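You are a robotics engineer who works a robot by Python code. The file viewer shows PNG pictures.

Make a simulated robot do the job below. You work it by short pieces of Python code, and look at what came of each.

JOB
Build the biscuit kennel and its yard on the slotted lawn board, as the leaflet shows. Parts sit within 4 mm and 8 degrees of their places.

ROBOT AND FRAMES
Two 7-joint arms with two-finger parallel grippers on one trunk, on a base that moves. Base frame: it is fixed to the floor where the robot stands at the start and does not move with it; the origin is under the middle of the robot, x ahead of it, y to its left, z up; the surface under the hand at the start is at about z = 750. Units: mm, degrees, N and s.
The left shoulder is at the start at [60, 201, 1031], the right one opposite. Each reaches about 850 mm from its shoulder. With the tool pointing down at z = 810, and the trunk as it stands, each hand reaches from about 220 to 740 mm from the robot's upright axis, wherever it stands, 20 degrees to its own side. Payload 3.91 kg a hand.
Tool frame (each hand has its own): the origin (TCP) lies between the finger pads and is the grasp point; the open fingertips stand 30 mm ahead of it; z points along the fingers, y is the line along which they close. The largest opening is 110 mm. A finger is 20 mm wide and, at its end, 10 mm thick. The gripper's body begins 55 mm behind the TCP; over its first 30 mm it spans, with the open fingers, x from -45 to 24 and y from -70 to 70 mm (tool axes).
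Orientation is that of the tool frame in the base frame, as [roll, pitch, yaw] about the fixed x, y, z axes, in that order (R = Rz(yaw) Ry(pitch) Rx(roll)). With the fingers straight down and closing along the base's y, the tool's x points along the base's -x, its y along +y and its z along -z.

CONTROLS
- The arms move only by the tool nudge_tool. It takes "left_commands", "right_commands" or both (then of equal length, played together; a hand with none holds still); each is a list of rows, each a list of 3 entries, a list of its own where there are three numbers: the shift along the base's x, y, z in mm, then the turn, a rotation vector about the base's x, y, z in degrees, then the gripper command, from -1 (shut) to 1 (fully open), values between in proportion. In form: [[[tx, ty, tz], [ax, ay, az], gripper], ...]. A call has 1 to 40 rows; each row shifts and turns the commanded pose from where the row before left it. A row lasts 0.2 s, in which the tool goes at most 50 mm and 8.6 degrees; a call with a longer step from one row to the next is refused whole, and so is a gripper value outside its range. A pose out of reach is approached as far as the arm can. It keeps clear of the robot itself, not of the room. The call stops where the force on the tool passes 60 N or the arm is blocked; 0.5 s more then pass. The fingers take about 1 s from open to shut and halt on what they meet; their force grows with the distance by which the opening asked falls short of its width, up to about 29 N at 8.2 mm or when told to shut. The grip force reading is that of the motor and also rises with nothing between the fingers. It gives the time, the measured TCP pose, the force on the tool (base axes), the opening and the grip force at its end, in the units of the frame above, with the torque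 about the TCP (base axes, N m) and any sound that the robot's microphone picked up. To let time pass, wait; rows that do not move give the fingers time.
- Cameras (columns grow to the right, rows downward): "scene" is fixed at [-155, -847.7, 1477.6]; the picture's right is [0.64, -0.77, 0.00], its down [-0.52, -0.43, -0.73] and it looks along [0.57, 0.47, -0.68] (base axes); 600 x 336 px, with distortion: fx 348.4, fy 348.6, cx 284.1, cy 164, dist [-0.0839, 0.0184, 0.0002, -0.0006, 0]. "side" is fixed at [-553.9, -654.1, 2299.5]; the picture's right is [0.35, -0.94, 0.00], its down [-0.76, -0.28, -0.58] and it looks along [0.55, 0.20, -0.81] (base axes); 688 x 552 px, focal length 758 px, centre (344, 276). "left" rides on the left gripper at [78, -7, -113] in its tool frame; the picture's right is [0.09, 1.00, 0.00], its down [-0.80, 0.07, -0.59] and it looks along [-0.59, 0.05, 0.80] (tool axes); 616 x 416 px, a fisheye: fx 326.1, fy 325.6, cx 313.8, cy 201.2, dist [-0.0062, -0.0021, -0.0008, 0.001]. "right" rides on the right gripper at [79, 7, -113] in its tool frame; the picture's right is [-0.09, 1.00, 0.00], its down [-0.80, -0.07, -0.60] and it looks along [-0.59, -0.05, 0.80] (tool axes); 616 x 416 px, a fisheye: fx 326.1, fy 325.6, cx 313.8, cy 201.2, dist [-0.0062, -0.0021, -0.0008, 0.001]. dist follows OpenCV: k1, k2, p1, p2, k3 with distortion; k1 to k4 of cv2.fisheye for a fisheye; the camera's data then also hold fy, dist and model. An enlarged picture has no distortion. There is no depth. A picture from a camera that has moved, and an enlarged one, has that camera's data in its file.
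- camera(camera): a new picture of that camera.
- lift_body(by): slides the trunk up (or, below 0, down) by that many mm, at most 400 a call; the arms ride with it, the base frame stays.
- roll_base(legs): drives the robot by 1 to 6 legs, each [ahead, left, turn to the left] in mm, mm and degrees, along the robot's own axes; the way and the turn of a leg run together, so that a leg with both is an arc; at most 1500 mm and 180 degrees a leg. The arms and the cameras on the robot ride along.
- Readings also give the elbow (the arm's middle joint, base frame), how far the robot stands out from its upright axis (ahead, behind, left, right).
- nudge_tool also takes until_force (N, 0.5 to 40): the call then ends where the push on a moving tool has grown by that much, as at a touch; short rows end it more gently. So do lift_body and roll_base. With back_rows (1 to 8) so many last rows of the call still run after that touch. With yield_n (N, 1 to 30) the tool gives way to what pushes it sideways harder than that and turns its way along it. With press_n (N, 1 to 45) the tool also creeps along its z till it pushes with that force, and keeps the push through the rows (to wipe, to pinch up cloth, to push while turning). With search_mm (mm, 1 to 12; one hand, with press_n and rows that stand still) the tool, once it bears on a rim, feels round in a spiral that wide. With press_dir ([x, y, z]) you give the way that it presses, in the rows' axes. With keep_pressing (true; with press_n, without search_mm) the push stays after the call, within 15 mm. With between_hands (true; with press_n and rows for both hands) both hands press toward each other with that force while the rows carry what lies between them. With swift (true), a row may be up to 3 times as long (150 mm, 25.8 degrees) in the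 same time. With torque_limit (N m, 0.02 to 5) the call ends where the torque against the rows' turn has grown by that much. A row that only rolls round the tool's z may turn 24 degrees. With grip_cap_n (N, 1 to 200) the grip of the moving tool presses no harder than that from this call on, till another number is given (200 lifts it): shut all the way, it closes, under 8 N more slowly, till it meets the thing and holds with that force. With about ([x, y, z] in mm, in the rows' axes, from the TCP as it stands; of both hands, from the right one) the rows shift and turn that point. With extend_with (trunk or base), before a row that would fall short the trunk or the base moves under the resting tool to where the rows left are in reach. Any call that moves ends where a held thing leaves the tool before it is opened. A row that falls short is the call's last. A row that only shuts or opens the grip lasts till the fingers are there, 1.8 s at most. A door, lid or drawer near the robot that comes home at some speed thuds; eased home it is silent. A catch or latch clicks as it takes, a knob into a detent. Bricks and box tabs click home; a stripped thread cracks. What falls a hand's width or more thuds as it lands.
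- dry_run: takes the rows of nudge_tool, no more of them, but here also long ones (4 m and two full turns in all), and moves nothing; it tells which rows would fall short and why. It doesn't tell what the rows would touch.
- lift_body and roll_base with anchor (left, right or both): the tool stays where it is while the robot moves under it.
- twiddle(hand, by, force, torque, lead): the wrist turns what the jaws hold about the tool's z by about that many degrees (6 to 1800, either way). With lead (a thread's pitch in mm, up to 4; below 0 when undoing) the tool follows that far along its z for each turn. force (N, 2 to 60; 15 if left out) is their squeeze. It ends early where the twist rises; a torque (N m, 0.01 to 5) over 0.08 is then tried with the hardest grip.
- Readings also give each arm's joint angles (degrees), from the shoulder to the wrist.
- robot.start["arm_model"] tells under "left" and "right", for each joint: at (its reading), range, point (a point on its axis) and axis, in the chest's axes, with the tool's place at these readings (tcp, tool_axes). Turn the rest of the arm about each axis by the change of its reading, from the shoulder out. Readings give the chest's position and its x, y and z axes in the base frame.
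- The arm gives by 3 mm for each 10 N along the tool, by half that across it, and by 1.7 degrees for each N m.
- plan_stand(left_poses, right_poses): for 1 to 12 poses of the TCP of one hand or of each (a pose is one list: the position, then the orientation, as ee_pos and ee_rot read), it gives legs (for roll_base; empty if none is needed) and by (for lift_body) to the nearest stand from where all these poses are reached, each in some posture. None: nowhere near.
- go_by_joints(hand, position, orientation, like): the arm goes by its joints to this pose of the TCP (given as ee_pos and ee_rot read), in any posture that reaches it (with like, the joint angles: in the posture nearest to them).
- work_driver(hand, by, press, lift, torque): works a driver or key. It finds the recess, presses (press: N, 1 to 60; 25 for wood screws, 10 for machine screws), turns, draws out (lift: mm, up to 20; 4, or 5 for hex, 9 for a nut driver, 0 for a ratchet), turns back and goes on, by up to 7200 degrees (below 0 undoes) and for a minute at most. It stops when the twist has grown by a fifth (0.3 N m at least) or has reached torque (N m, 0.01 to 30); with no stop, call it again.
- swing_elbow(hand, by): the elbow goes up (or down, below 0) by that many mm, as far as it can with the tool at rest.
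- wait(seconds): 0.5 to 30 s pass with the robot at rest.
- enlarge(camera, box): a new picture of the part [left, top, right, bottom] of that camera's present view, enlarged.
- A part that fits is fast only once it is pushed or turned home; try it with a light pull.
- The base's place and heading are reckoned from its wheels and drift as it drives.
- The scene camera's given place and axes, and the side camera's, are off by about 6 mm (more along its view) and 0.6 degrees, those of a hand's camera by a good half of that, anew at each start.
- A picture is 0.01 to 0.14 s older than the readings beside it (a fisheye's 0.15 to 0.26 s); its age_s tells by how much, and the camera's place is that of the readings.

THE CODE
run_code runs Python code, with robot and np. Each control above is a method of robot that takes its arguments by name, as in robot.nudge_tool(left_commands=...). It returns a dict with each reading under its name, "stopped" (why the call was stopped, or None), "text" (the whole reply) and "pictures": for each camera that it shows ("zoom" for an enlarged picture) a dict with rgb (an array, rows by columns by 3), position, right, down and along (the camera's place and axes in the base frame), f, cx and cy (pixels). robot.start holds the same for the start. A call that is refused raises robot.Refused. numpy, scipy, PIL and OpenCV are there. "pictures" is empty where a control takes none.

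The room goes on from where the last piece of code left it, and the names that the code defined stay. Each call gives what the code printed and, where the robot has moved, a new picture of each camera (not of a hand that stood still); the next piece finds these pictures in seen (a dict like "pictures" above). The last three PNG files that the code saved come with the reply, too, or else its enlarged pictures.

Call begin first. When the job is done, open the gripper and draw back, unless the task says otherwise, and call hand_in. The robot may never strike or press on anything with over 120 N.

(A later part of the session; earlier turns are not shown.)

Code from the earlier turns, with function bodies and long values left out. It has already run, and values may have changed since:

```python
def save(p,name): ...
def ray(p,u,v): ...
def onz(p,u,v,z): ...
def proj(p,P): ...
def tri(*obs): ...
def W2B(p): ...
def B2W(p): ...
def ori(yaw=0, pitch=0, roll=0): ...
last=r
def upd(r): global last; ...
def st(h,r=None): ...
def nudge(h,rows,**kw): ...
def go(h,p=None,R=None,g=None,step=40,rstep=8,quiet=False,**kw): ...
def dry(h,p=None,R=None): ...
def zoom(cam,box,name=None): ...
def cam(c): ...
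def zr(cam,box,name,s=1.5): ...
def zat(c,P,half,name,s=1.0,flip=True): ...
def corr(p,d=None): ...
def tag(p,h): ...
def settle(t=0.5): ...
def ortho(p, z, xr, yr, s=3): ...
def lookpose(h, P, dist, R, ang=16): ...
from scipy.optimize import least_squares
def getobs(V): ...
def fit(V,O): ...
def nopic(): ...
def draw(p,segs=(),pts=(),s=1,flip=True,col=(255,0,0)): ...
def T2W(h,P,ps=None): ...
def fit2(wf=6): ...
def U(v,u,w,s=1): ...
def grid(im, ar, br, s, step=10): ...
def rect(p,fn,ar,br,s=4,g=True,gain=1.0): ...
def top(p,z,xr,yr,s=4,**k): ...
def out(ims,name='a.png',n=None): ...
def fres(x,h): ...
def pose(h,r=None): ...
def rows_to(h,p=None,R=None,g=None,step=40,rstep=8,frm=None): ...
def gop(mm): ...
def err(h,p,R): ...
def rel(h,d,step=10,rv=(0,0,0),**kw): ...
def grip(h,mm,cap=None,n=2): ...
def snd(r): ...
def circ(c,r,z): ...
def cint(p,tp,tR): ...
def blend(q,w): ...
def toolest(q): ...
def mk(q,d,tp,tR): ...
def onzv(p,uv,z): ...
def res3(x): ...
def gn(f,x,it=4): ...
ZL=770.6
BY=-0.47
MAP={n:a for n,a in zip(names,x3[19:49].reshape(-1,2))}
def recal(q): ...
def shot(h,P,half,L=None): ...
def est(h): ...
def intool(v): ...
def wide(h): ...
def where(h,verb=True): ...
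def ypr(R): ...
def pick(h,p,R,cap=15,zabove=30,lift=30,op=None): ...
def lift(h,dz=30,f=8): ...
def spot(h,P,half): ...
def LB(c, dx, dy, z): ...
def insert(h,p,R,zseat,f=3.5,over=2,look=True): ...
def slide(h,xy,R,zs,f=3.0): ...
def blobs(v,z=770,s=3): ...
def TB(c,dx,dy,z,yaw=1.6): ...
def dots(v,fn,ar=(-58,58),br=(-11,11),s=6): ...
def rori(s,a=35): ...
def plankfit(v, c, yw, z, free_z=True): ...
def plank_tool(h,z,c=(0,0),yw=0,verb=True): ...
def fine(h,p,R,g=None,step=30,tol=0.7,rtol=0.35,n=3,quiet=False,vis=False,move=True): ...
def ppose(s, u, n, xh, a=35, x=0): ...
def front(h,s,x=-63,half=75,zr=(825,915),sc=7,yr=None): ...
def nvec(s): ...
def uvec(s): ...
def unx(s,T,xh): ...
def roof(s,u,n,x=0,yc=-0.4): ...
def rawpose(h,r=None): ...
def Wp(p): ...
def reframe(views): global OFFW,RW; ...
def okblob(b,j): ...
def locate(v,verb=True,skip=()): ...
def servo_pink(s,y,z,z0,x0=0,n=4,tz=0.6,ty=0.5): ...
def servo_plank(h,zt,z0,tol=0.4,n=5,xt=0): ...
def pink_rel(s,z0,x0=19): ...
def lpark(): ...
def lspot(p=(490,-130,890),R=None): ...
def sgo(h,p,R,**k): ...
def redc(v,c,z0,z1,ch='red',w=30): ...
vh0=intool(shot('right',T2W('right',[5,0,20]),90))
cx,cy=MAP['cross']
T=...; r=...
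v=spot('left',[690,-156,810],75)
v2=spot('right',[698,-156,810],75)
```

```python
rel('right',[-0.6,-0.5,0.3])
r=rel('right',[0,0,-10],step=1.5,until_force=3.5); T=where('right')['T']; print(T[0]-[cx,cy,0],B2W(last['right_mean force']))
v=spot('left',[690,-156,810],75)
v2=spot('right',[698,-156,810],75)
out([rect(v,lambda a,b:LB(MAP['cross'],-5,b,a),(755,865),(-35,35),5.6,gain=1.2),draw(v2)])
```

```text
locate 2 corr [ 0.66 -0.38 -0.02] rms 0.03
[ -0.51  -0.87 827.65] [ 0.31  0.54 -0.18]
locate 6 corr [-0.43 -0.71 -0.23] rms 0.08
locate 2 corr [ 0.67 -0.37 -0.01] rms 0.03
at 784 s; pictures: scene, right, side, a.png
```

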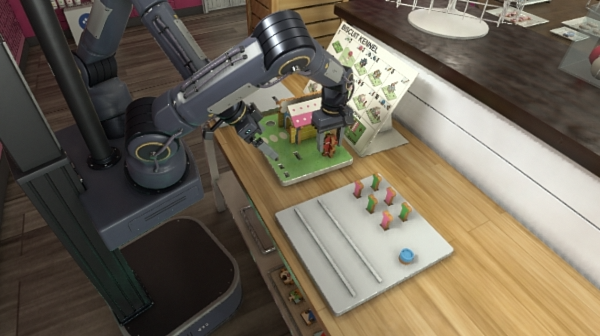

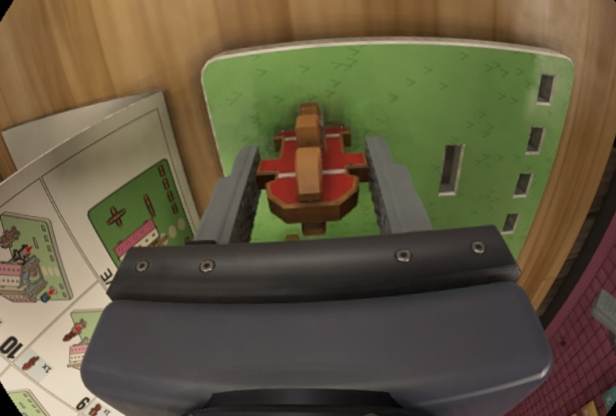

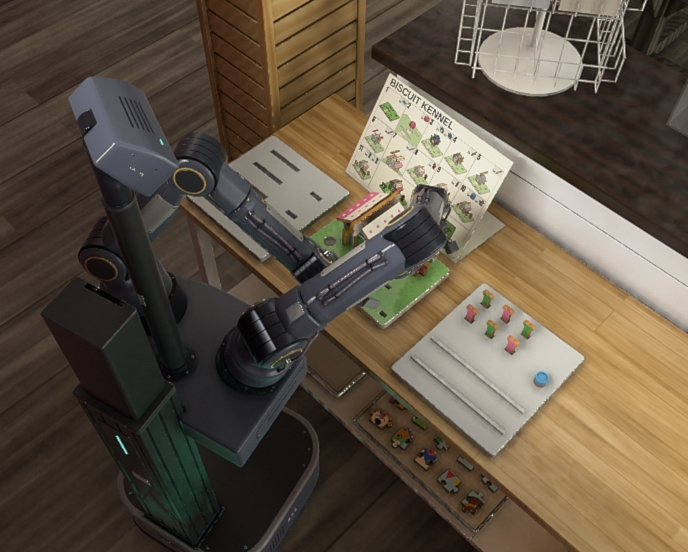

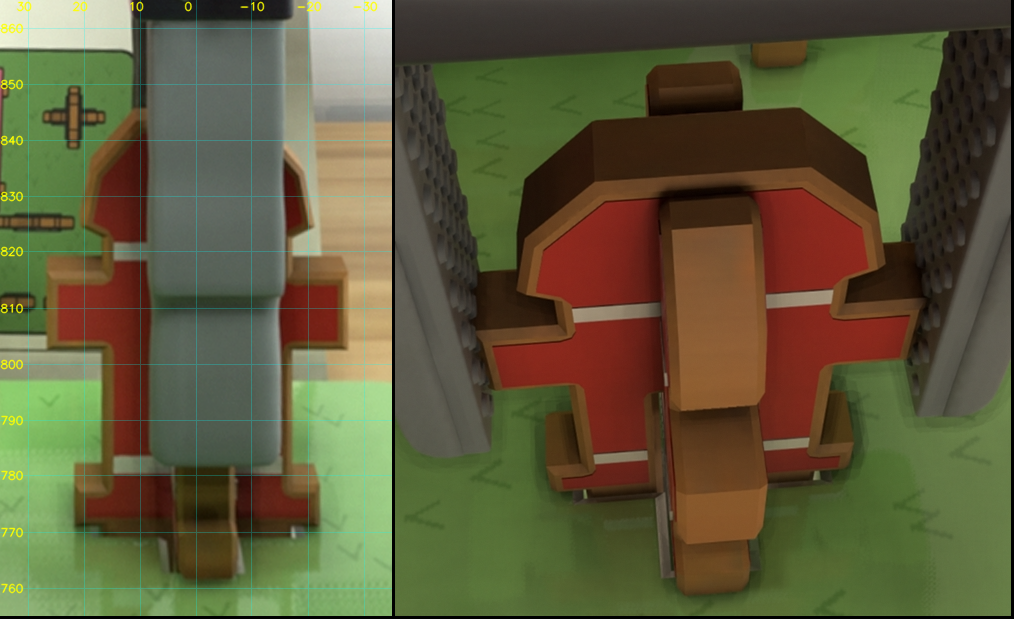

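```python
r=rel('right',[0.3,0.4,-3],step=1,until_force=3.5); T=where('right')['T']; print(T[0]-[cx,cy,0],B2W(last['right_mean force']))
grip('right',70,n=4); r=rel('right',[0,0,60],step=8,until_force=4)
go('right',[690,-200,960],ori(60),quiet=True)
lpark()
sgo('right',[673,-556,930],ori(0),g=gop(56))
T=fine('right',[673.5,-555,850],ori(0),n=1,step=20)
vb1=shot('right',[673.5,-555,782],50)
sgo('right',[640,-555,850],ori(0,30)); settle()
vb2=shot('right',[673.5,-555,782],50)
out([top(vb1,789,(650,700),(-580,-530),9),rect(vb2,lambda a,b:(673.5,b,a),(750,800),(-580,-530),9),draw(vb2)])
```

```text
STOPPED: stopped in row 4 (right hand): the force on the tool changed by as much as was asked; the commanded pose now lies on the row's line, as far along as the tool got
locate 2 corr [ 0.85 -0.5   0.12] rms 0.06
[ -0.21  -0.78 827.08] [0.48 0.47 0.2 ]
right at [ 672.07 -555.55  850.07] ypr [-0.05  0.11  0.16] err [-1.43 -0.55  0.07] tries 1 open 56.2
at 803 s; pictures: scene, right, left, side, a.png
```

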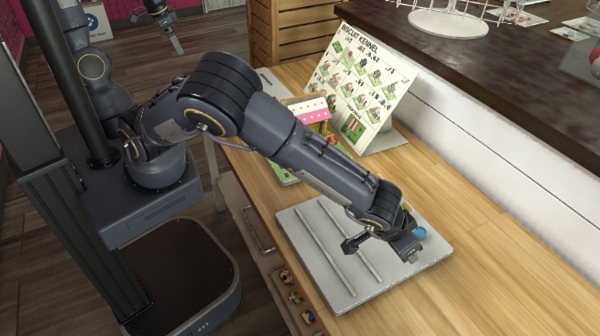

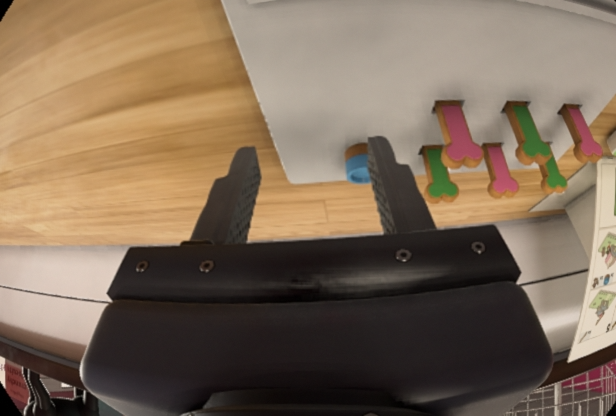

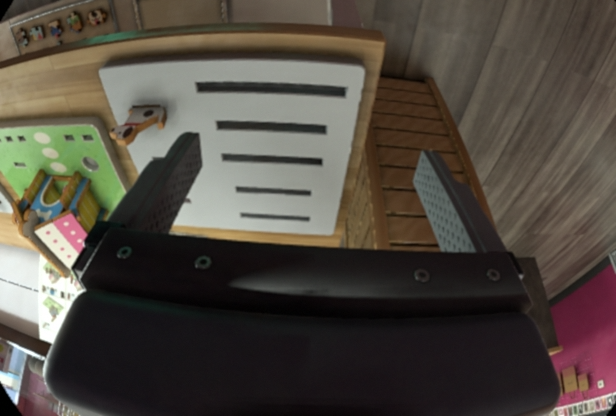

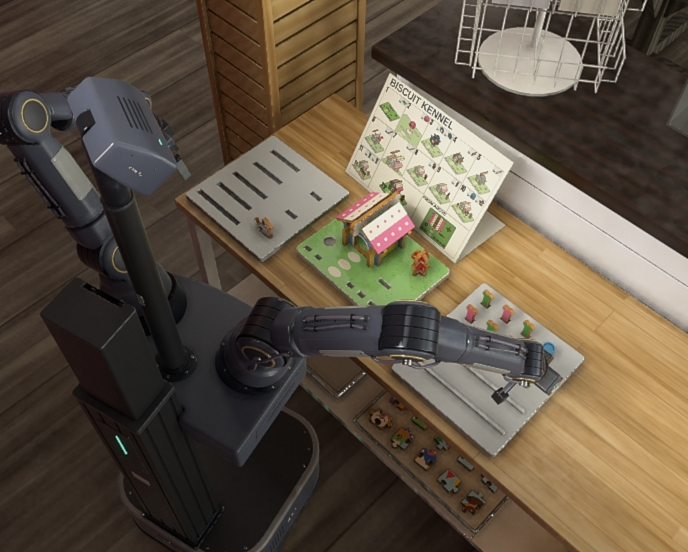

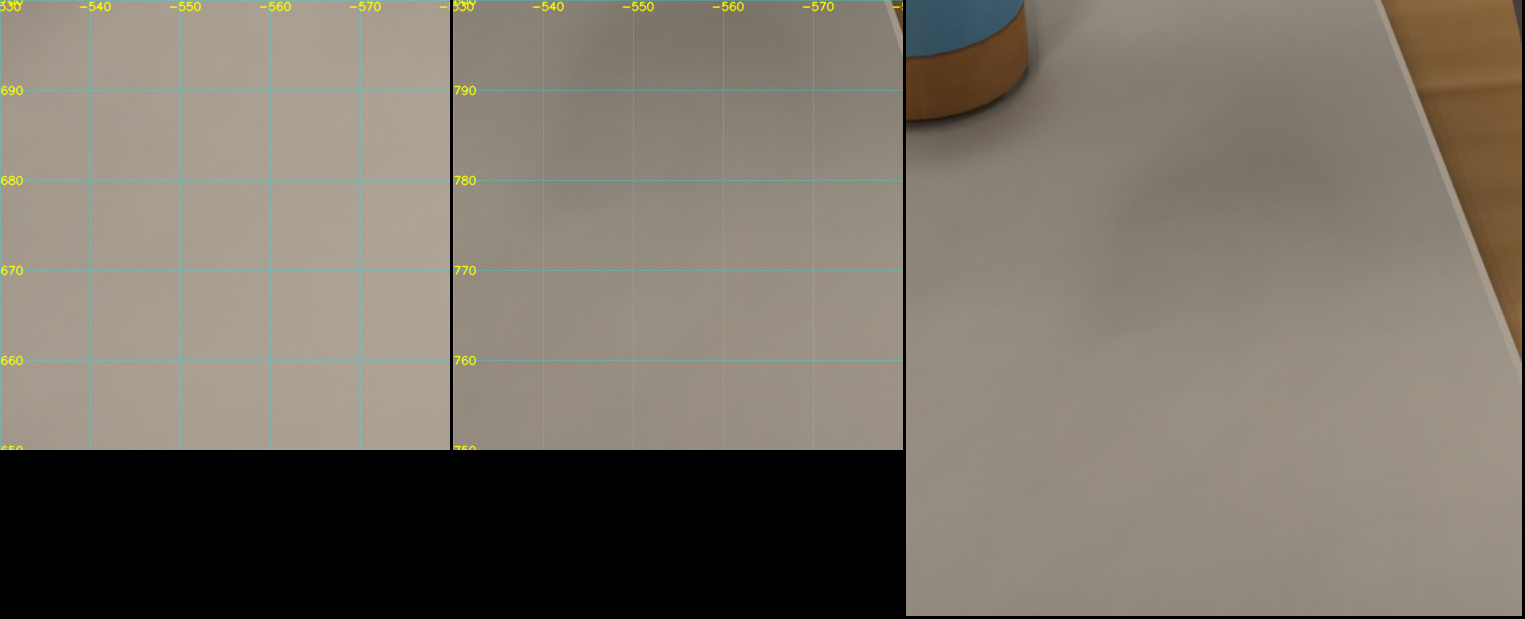

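```python
print(last['text'][-400:])
L=Wp(seen['right']); print(onz(L,361,168,785))
sgo('right',[690,-525,900],ori(0,10),g=1); settle()
vb1=shot('right',[725,-520,782],70)
sgo('right',[650,-525,870],ori(0,32)); settle()
vb2=shot('right',[725,-520,782],70)
out([draw(vb1),draw(vb2),top(vb1,789,(690,760),(-560,-480),7)])
```

```text
right_opening: 56.2
right_grasp_force: 0.1
right_joint angles: [82.8, 34.3, 26.3, 82.8, 0.2, 28.2, -54.8]
right_elbow: [101.0, -531.0, 1226.8]
trunk travel left (down, up): [-474.0, 116.0]
robot x, y, heading: [101.9, -49.5, -9.6]
stands out: [402.0, 287.0, 384.0, 733.0]
chest position: [102.3, -48.7, 1030.4]
chest axes: [[0.9856, -0.1693, -0.0009], [0.1693, 0.9856, 0.0009], [0.0007, -0.001, 1.0]]
[ 739.96 -521.67  785.  ]
at 806 s; pictures: scene, right, side, a.png
```

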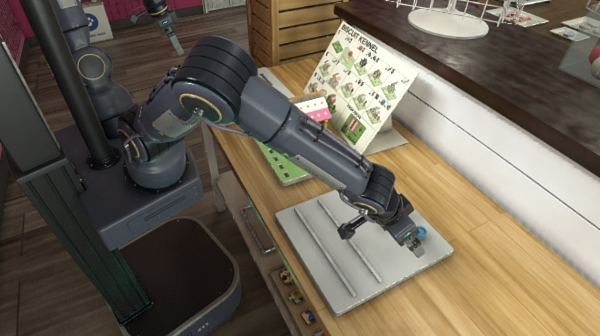

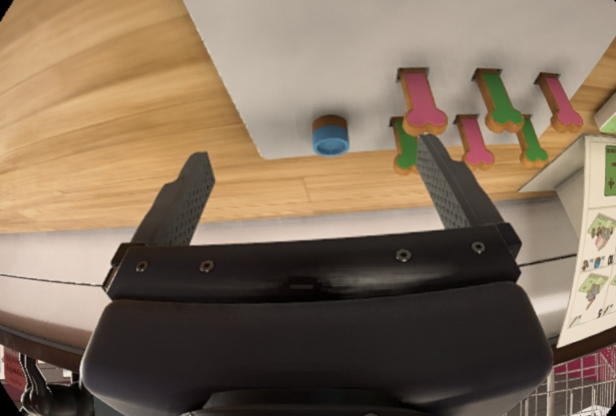

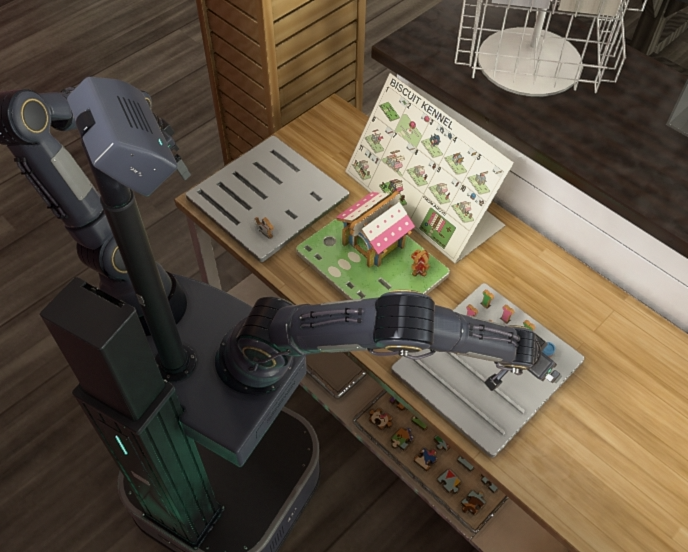

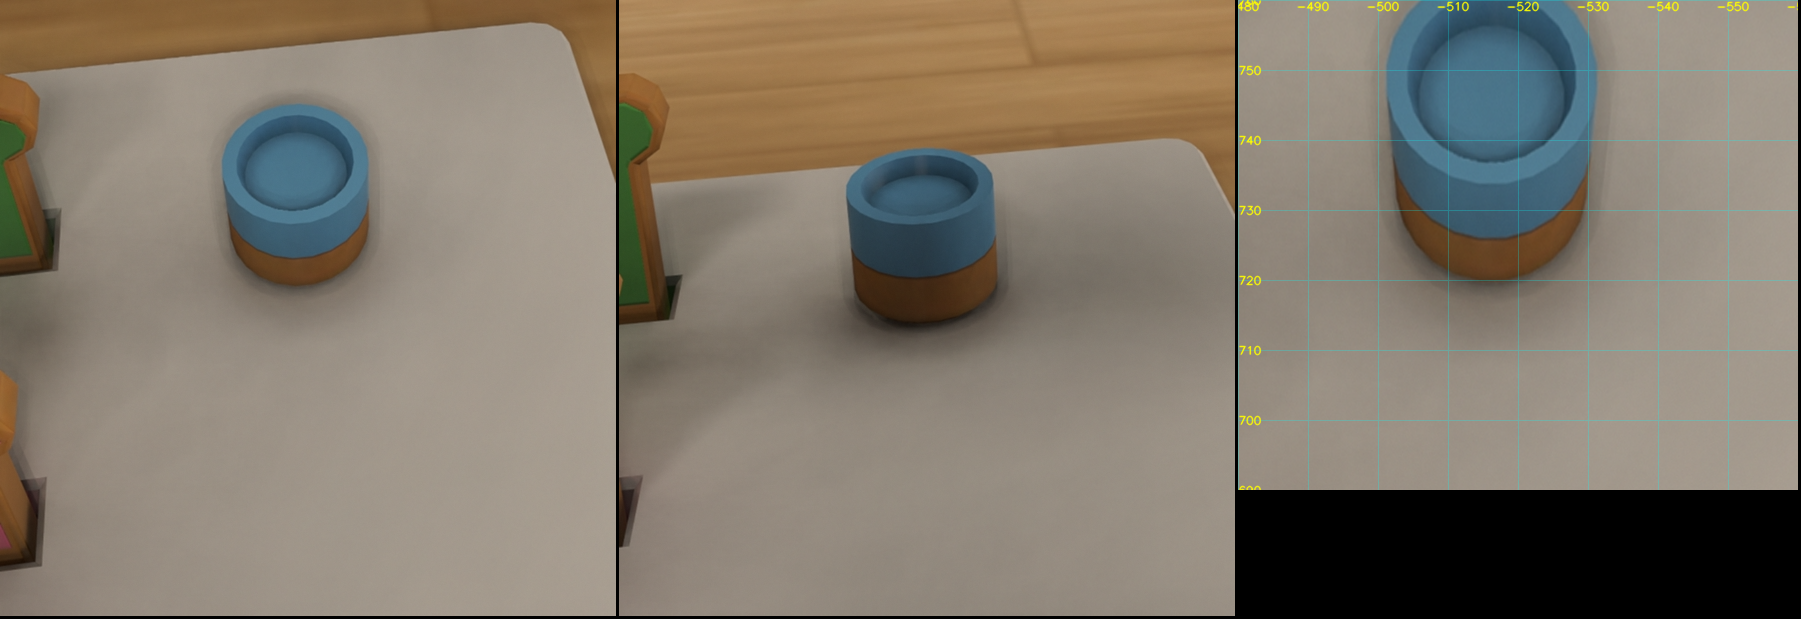

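```python
def cres(x,obs):
    o=[]
    for v,u,w in obs:
        P=onz(v,u,w,x[2]); o.append(np.hypot(P[0]-x[0],P[1]-x[1])-x[3])
    return o
obs=[U(vb1,*q) for q in[(296,104),(296,222),(222,166),(369,165)]]+[U(vb2,*q) for q in[(307,148),(302,223),(228,192),(375,180)]]
s_=least_squares(cres,[747,-516,790,15],args=(obs,)); print(s_.x,s_.fun)
BW=s_.x
print(onz(vb2,*U(vb2,303,277)[1:],779),onz(vb2,*U(vb2,303,321)[1:],768.5))
out([rect(vb2,lambda a,b:(BW[0]-15,b,a),(760,800),(-540,-495),10)])
```

```text
[ 747.81 -516.9   790.48   14.93] [-0.15 -0.08  0.56 -0.29 -0.07 -0.08 -0.37  0.49]
[ 731.77 -516.46  779.  ] [ 732.1  -515.85  768.5 ]
at 806 s; pictures: a.png
```

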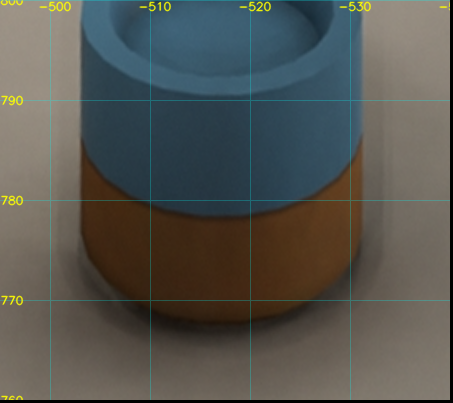

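```python
Rb=ori(0,30); pb=np.array([BW[0]-8.5,BW[1],811.5])
sgo('right',pb+[-15,0,45],Rb,g=gop(44))
T=fine('right',pb+[0,0,18],Rb,step=10,n=2)
v=shot('right',[BW[0],BW[1],785],60); a=draw(v,[circ(BW,15,BW[2])])
r=rel('right',[0,0,-18],step=4,until_force=3)
T=fine('right',pb,Rb,move=False,n=2)
v=shot('right',[BW[0],BW[1],785],60); b=draw(v,[circ(BW,15,BW[2])])
out([a,b])
```

```text
right at [ 738.37 -516.65  829.02] ypr [ 0.11 30.32 -0.05] err [-0.94  0.25 -0.48] tries 2 open 44.6
right at [ 739.54 -516.75  811.87] ypr [ 0.06 29.82  0.22] err [0.23 0.15 0.37] tries 1 open 44.6
at 815 s; pictures: scene, right, side, a.png
```

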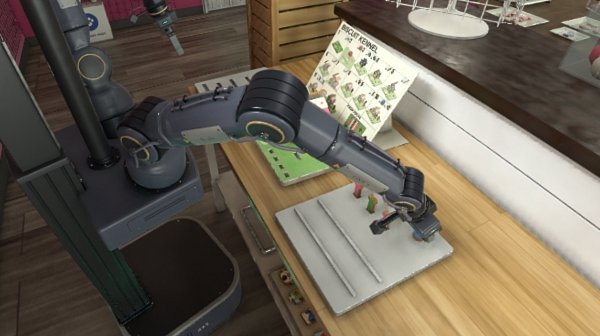

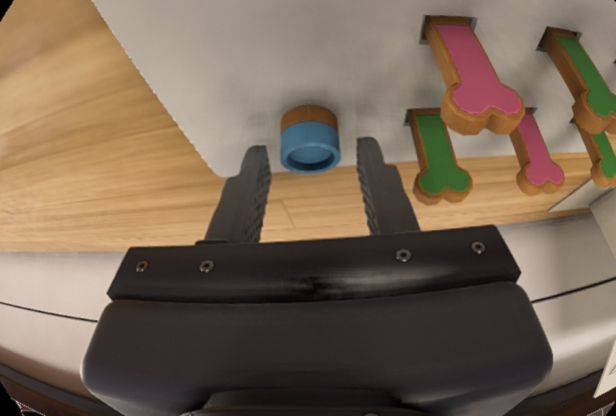

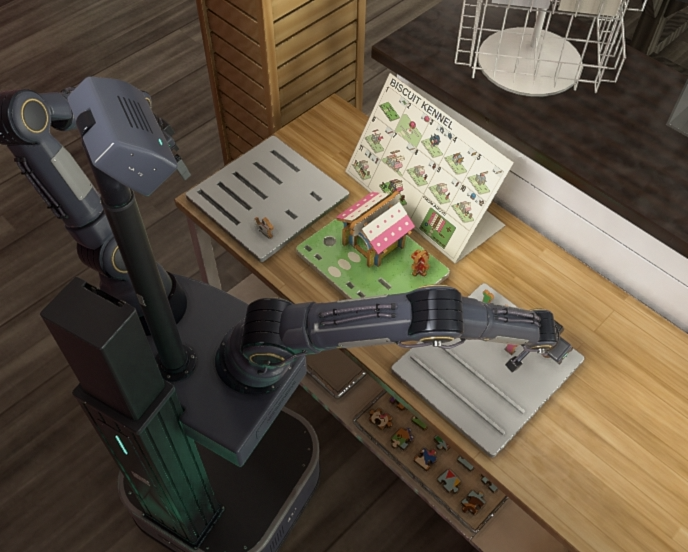

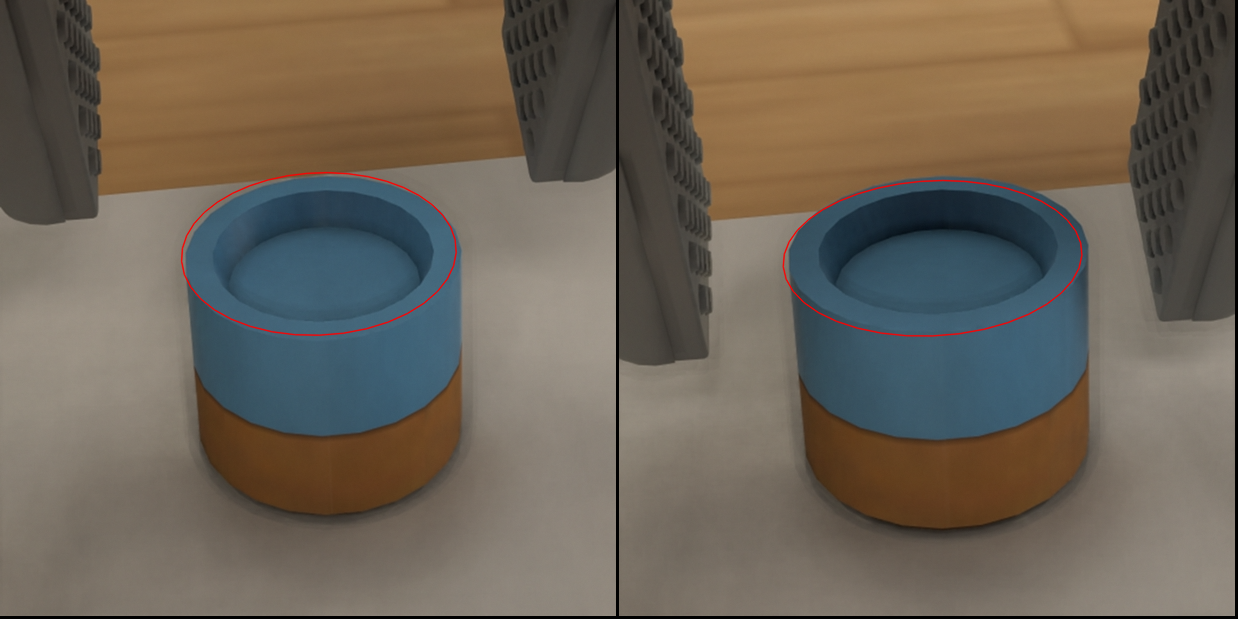

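```python
grip('right',0,cap=12,n=1); Tg=est('right'); st('right')
r=lift('right',20)
bh=Tg[1].T@(BW[:3]-Tg[0]); bh[1]=0; Rg=Tg[1]; print(bh)
def bowl_overlay():
    v=intool(shot('right',T2W('right',bh+[0,0,8]),60)); 
    return draw(v,[bh+circ((0,0),15,0)@Rg,bh+circ((0,0),15,-22.5)@Rg])
a=bowl_overlay()
sgo('right',[720,-517,900],Rb,step=20)
sgo('right',[530,-250,930],Rb,step=30)
sgo('right',[530,64,920],Rb,step=30)
Pt=np.array([*MAP['bowl'],ZL+24+14])-Rb@bh
SKIP={'bed','front','back','cross'}
sgo('right',Pt+[-25,0,25],Rb,step=15)
T=fine('right',Pt,Rb,vis=True,step=8,tol=0.5)
b=bowl_overlay()
v=spot('right',[*MAP['bowl'],780],70)
out([a,b,draw(v,[circ(MAP['bowl'],17,ZL)])])
```

```text
right p [ 739.55 -517.15  812.2 ] yaw 0.0 pitch 29.9 roll 0.2 F [-0.36 -0.62  1.4 ] T [ 1. -2.  1.] open 28.6 gf 10.6 stop None
right p [ 740.22 -518.05  831.2 ] yaw 0.0 pitch 29.9 roll 0.2 F [-0.27 -0.58 -0.7 ] T [ 1. -3. -4.] open 28.6 gf 10.7 stop None
mean F [ 0.04 -0.07 -0.05]
[ 3.76  0.   22.8 ]
right at [592.09  64.03 829.95] ypr [-0.18 29.88 -0.08] err [ 0.08 -0.44 -0.29] tries 2 open 28.6
locate 4 corr [-1.01 -0.81  0.02] rms 0.04
at 832 s; pictures: scene, right, side, a.png
```

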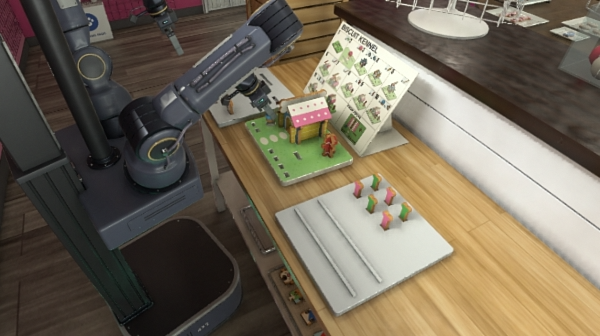

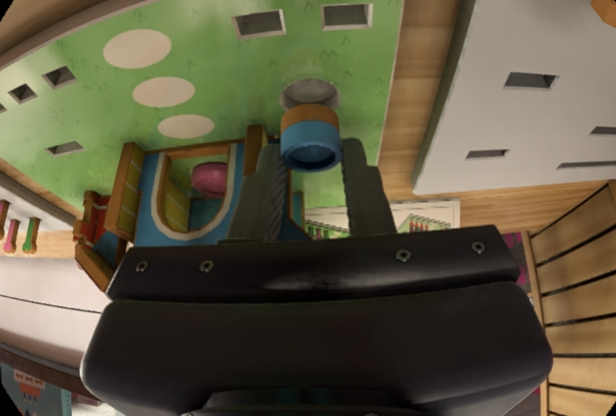

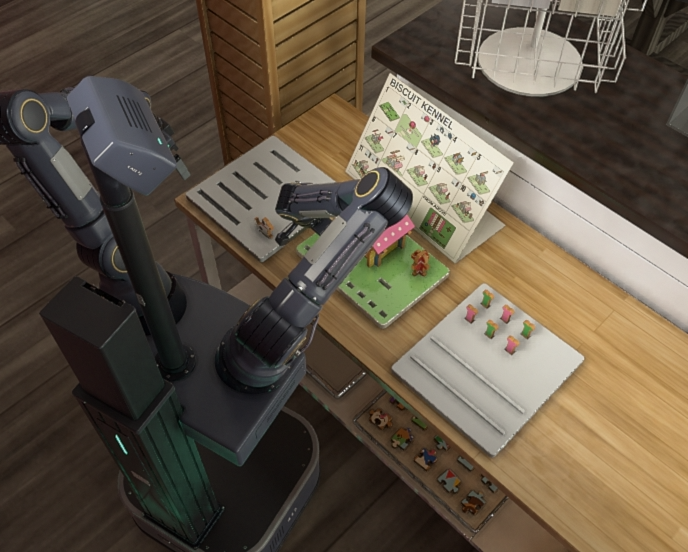

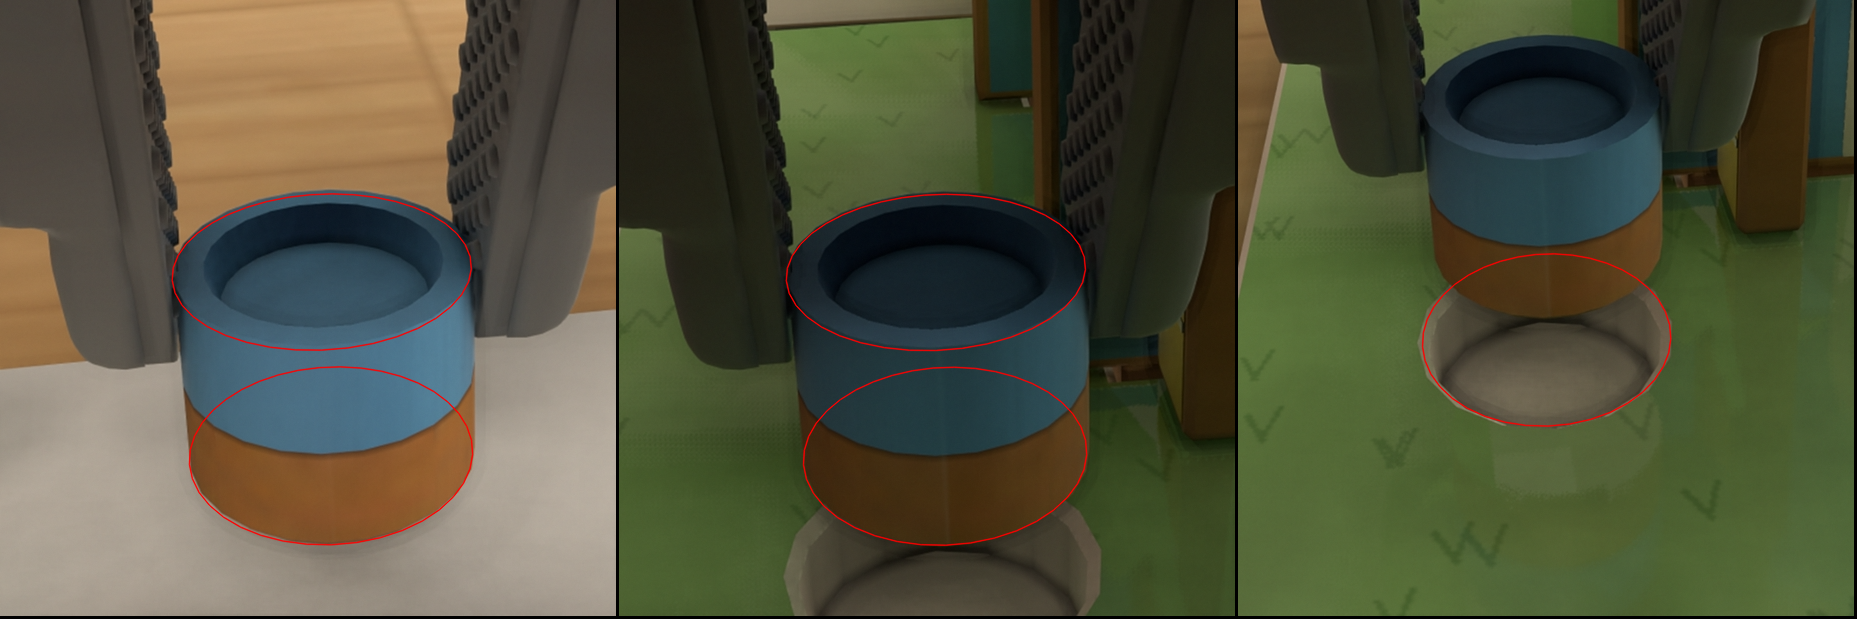

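```python
def insert2(h,p,R,zseat,f=3,tries=3):
    T=fine(h,p,R,vis=True,step=5,tol=0.5,n=3)
    for i in range(tries):
        r=rel(h,[0,0,zseat-2.5-T[0][2]],step=2,until_force=f); snd(r)
        T=where(h,False)['T']; e=np.array(p)-T[0]
        print('dxy',-e[:2],'above seat %.1f'%(T[0][2]-zseat),'F',B2W(last[h+'_mean force']))
        if T[0][2]-zseat<1.6 and r['stopped']: break
        if r['stopped']: rel(h,[e[0]*.7,e[1]*.7,0.3])
    return T
T=insert2('right',Pt-[0,0,11],Rb,Pt[2]-26)
if T[0][2]<Pt[2]-24:
    grip('right',36,n=4); r=rel('right',Rb@[0,0,-45],step=6,until_force=3)
v=spot('right',[*MAP['bowl'],780],70)
out([draw(v,[circ(MAP['bowl'],15,ZL+12)])])
```

```text
right at [591.33  64.57 819.15] ypr [-0.22 30.28 -0.35] err [-0.67  0.11 -0.09] tries 3 open 28.6
STOPPED: stopped in row 6 (right hand): the force on the tool changed by as much as was asked; the commanded pose now lies on the row's line, as far along as the tool got
dxy [-0.39 -0.2 ] above seat 8.7 F [0.58 0.16 0.56]
STOPPED: stopped in row 6 (right hand): the force on the tool changed by as much as was asked; the commanded pose now lies on the row's line, as far along as the tool got
dxy [ 0.51 -0.13] above seat -0.7 F [ 0.57  0.77 -0.67]
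locate 4 corr [-0.31 -1.11 -0.71] rms 0.06
at 846 s; pictures: scene, right, side, a.png
```

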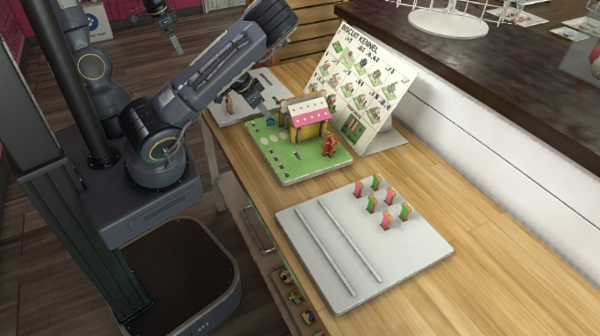

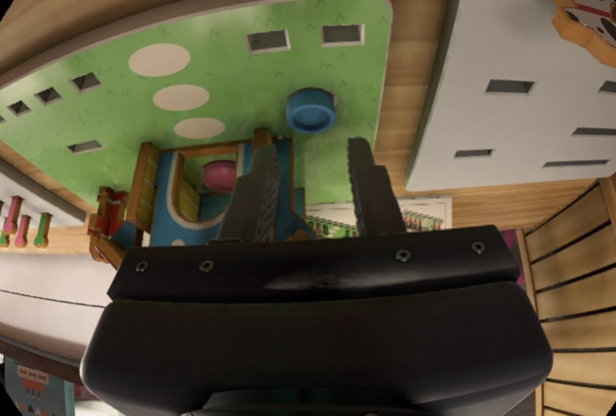

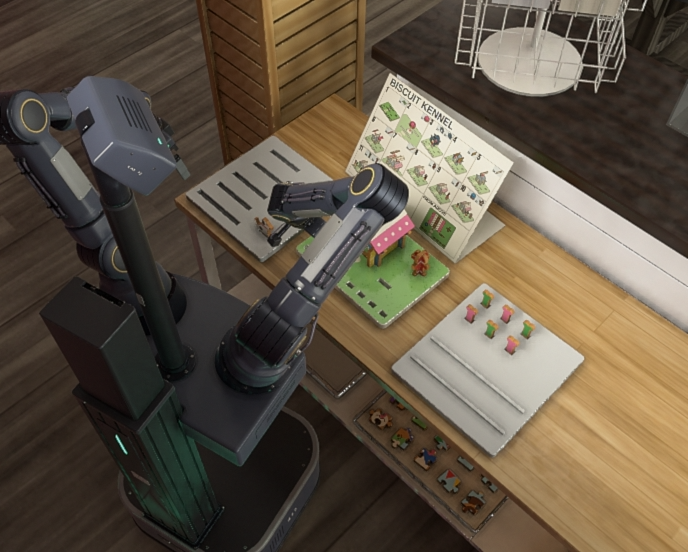

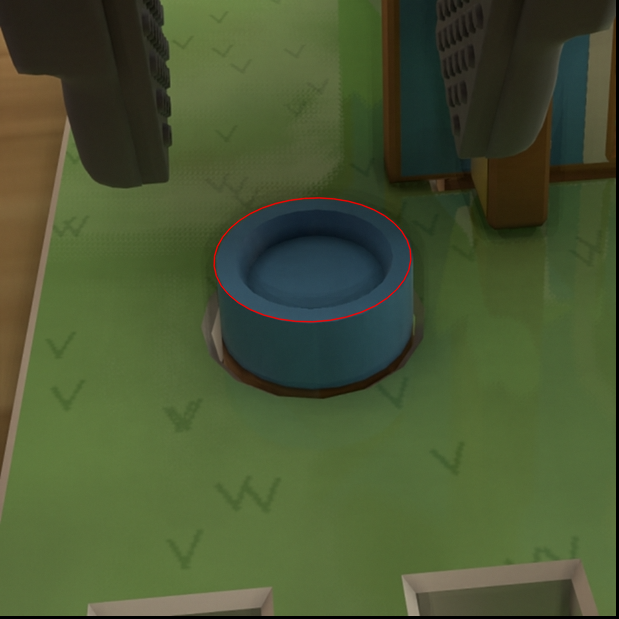

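```python
sgo('right',[520,70,930],ori(0,20),g=gop(44))
sgo('right',[503,191.5,930],ori(91.6))
T=fine('right',[503,191.5,875],ori(91.6),n=1,step=20)
v=shot('right',[503,195,810],75)
out([draw(v),top(v,826,(485,520),(160,230),8)])
```

```text
right at [502.36 190.38 875.3 ] ypr [91.59  0.13 -0.08] err [-0.64 -1.12  0.3 ] tries 1 open 43.4
at 854 s; pictures: scene, right, side, a.png
```

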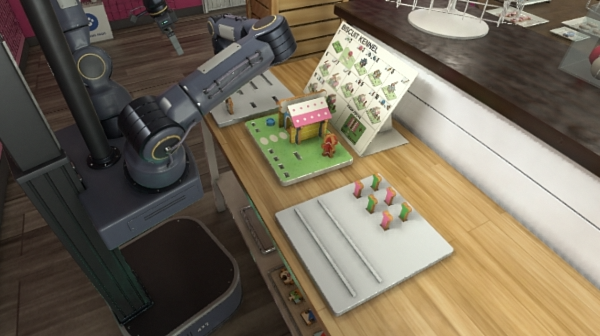

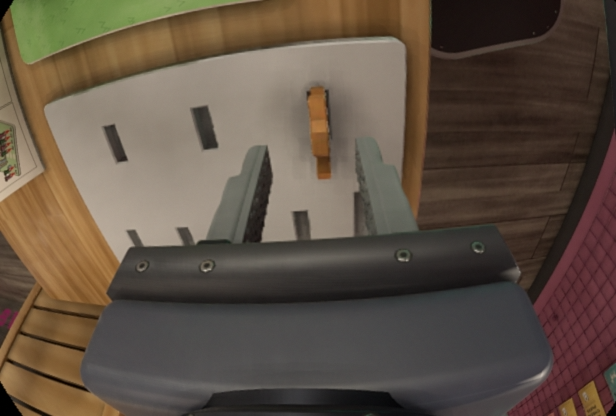

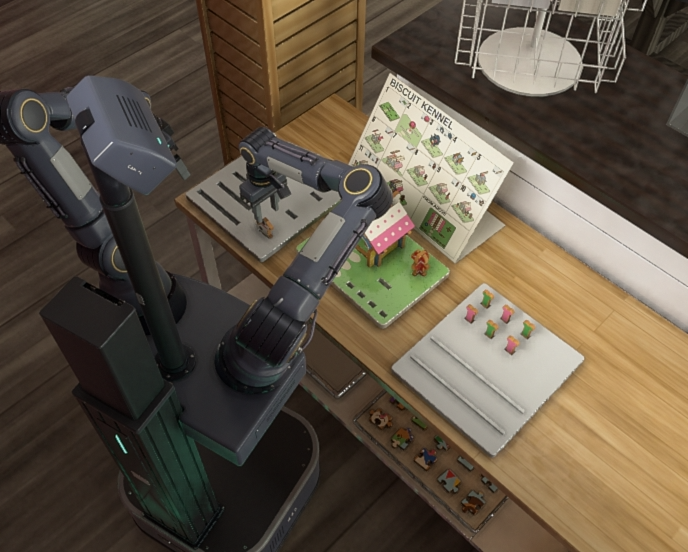

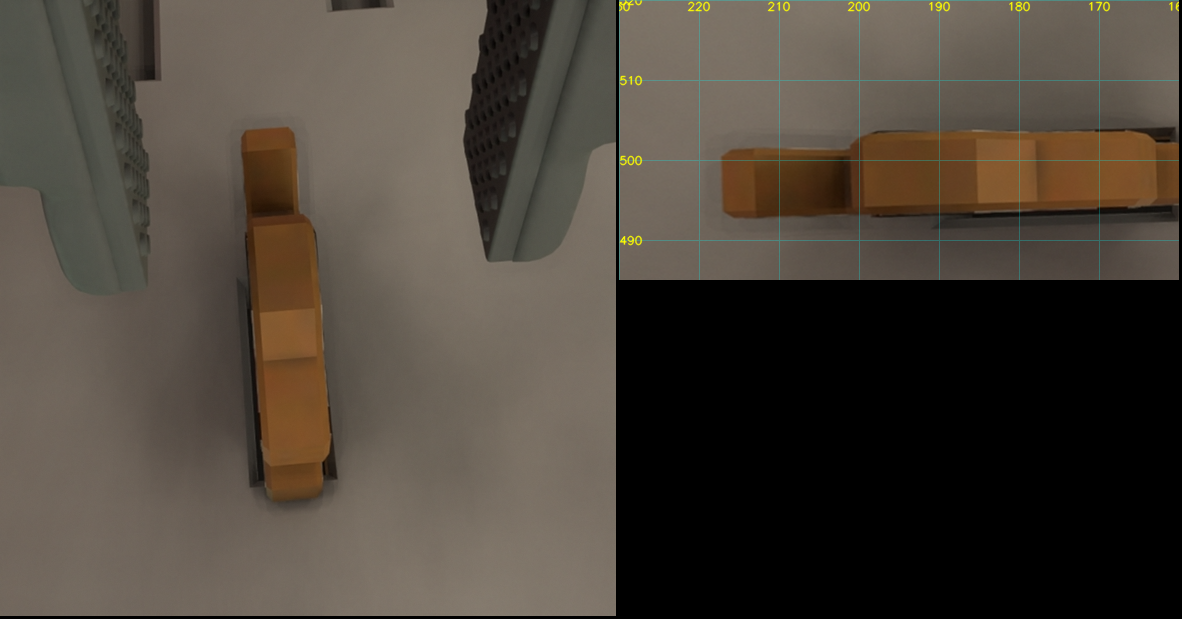

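```python
Tg=pick('right',[498.6,192.2,827],ori(91.6),cap=12)
r=lift('right',25)
if not r['stopped']:
    sgo('right',[500,192,930],ori(91.6),step=20)
    sgo('right',[490,100,985],ori(91.6),step=25)
    sgo('right',[500,-140,985],ori(90+BY),step=30)
    sgo('right',[590,-140,930],ori(90+BY),step=20)
    SKIP={'bed','front','back','cross','bowl','dog'}
    T=fine('right',[MAP['dog'][0],MAP['dog'][1]-7,853],ori(90+BY),vis=True,step=15,tol=0.6)
    lspot((455,-110,870),ori(-6,28))
    v=spot('left',[605,-125,790],75)
    v2=spot('right',[608,-130,790],70)
    out([rect(v,lambda a,b:LB(MAP['dog'],-5,b,a),(755,840),(-40,40),7,gain=1.2),draw(v2)])
```

```text
right at [499.06 192.14 827.23] ypr [91.54  0.05  0.11] err [ 0.46 -0.06  0.23] tries 1 open 43.4
right p [501.52 193.06 826.7 ] yaw 91.5 pitch -0.3 roll 0.0 F [ 0.26 -0.99  2.6 ] T [5. 3. 1.] open 9.8 gf 17.6 stop None
gripped at [500.35 192.34 826.76] [91.48 -0.2  -0.02] mean F [ 0.04 -0.39  2.25]
right p [499.86 191.69 852.7 ] yaw 91.5 pitch -0.3 roll -0.1 F [-0.23 -1.12 -0.3 ] T [ 3.  0. -3.] open 9.8 gf 18.0 stop None
mean F [-0.15  0.1  -0.4 ]
right at [ 608.82 -132.2   852.8 ] ypr [89.49 -0.23 -0.06] err [ 0.09  0.3  -0.2 ] tries 2 open 9.8
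locate 2 corr [-0.55 -0.16 -0.31] rms 0.06
locate 4 corr [-0.12 -0.88 -0.19] rms 0.04
at 882 s; pictures: scene, right, left, side, a.png
```

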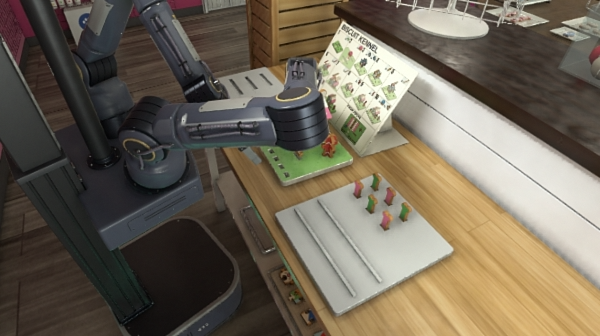

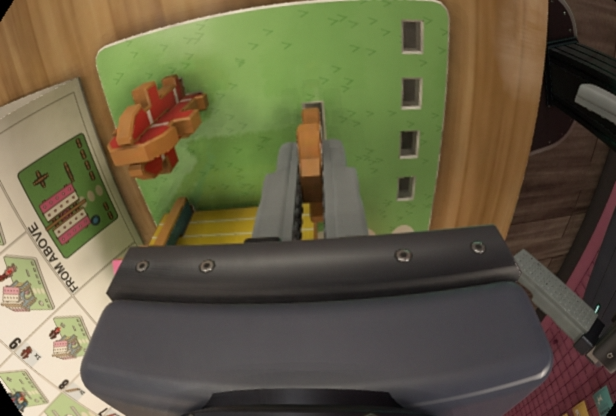

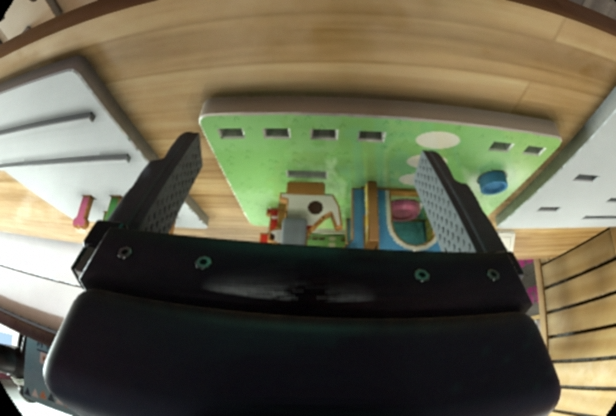

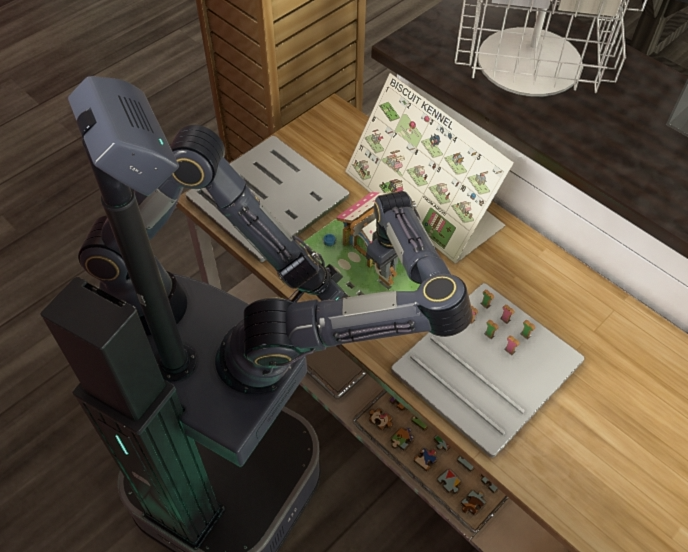

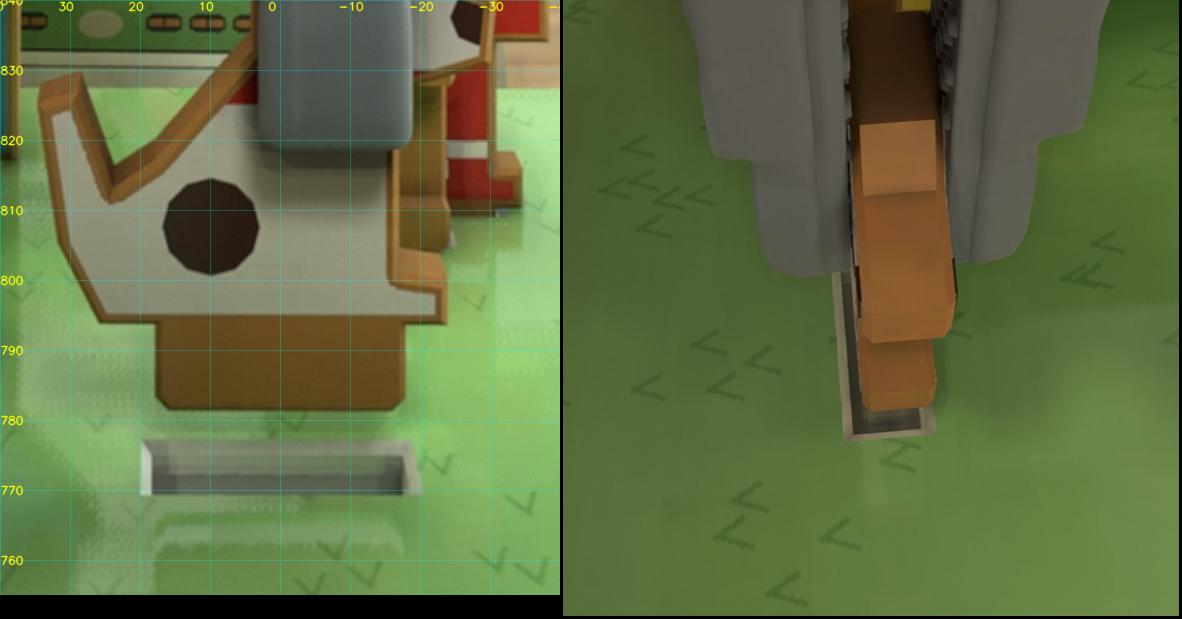

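```python
T=insert2('right',[MAP['dog'][0],-132.4,844],ori(90+BY),829.8)
if T[0][2]<831.6:
    grip('right',30,n=4); r=rel('right',[0,0,55],step=8,until_force=4)
v=spot('left',[605,-125,790],75)
out([rect(v,lambda a,b:LB(MAP['dog'],-5,b,a),(755,840),(-40,40),6,gain=1.2)])
```

```text
right at [ 608.77 -132.91  843.54] ypr [89.45 -0.13  0.03] err [ 0.04 -0.51 -0.46] tries 3 open 9.8
STOPPED: stopped in row 9 (right hand): the force on the tool changed by as much as was asked; the commanded pose now lies on the row's line, as far along as the tool got
dxy [ 0.8  -0.24] above seat 1.3 F [-1.19 -1.23 -0.03]
locate 1 corr [ 0.05 -0.22 -0.02] rms 0.00
at 893 s; pictures: scene, right, side, a.png
```

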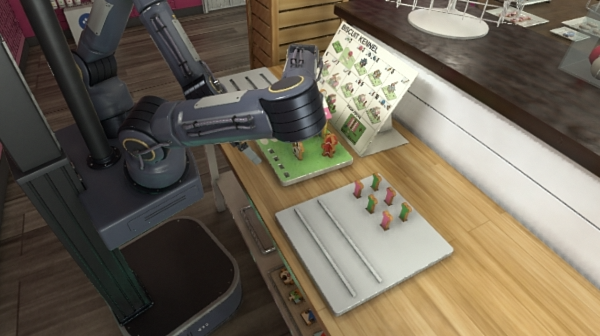

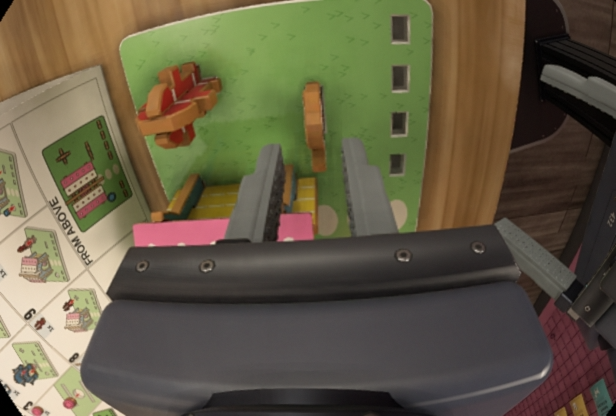

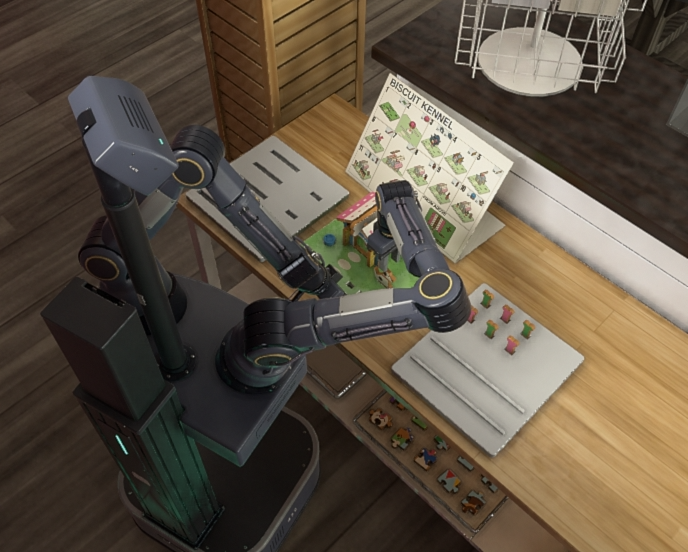

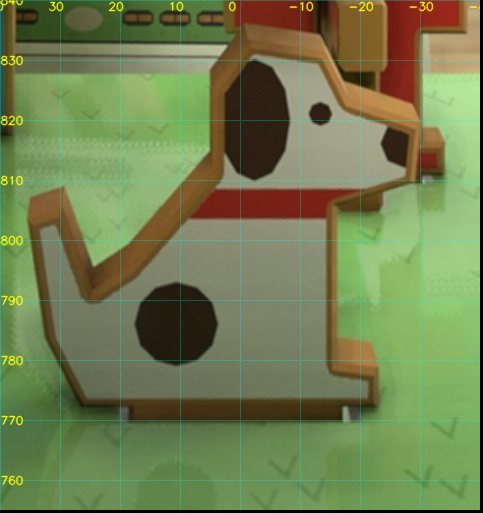

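```python
go('left',[440,-60,900],ori(-6,28),quiet=True); lpark()
sgo('right',[600,-200,950],ori(70),g=1)
sgo('right',[730,-395,950],ori(0,-12)); settle()
vt=shot('right',[716,-395,810],110)
sgo('right',[620,-395,880],ori(0,30)); settle()
vf=shot('right',[700,-395,795],110)
a=top(vt,815,(670,765),(-480,-315),6)
b=rect(vf,lambda a,b:TB((686,-395.5),-5,b,a),(760,830),(-82,82),6)
out([a,b],n=1); print(vt['position'],vf['position'],last['right_elbow'])
```

```text
[ 675.64 -389.   1082.31] [ 490.95 -386.94  938.09] [32.1, -519.7, 1218.6]
at 904 s; pictures: scene, right, left, side, a.png
```

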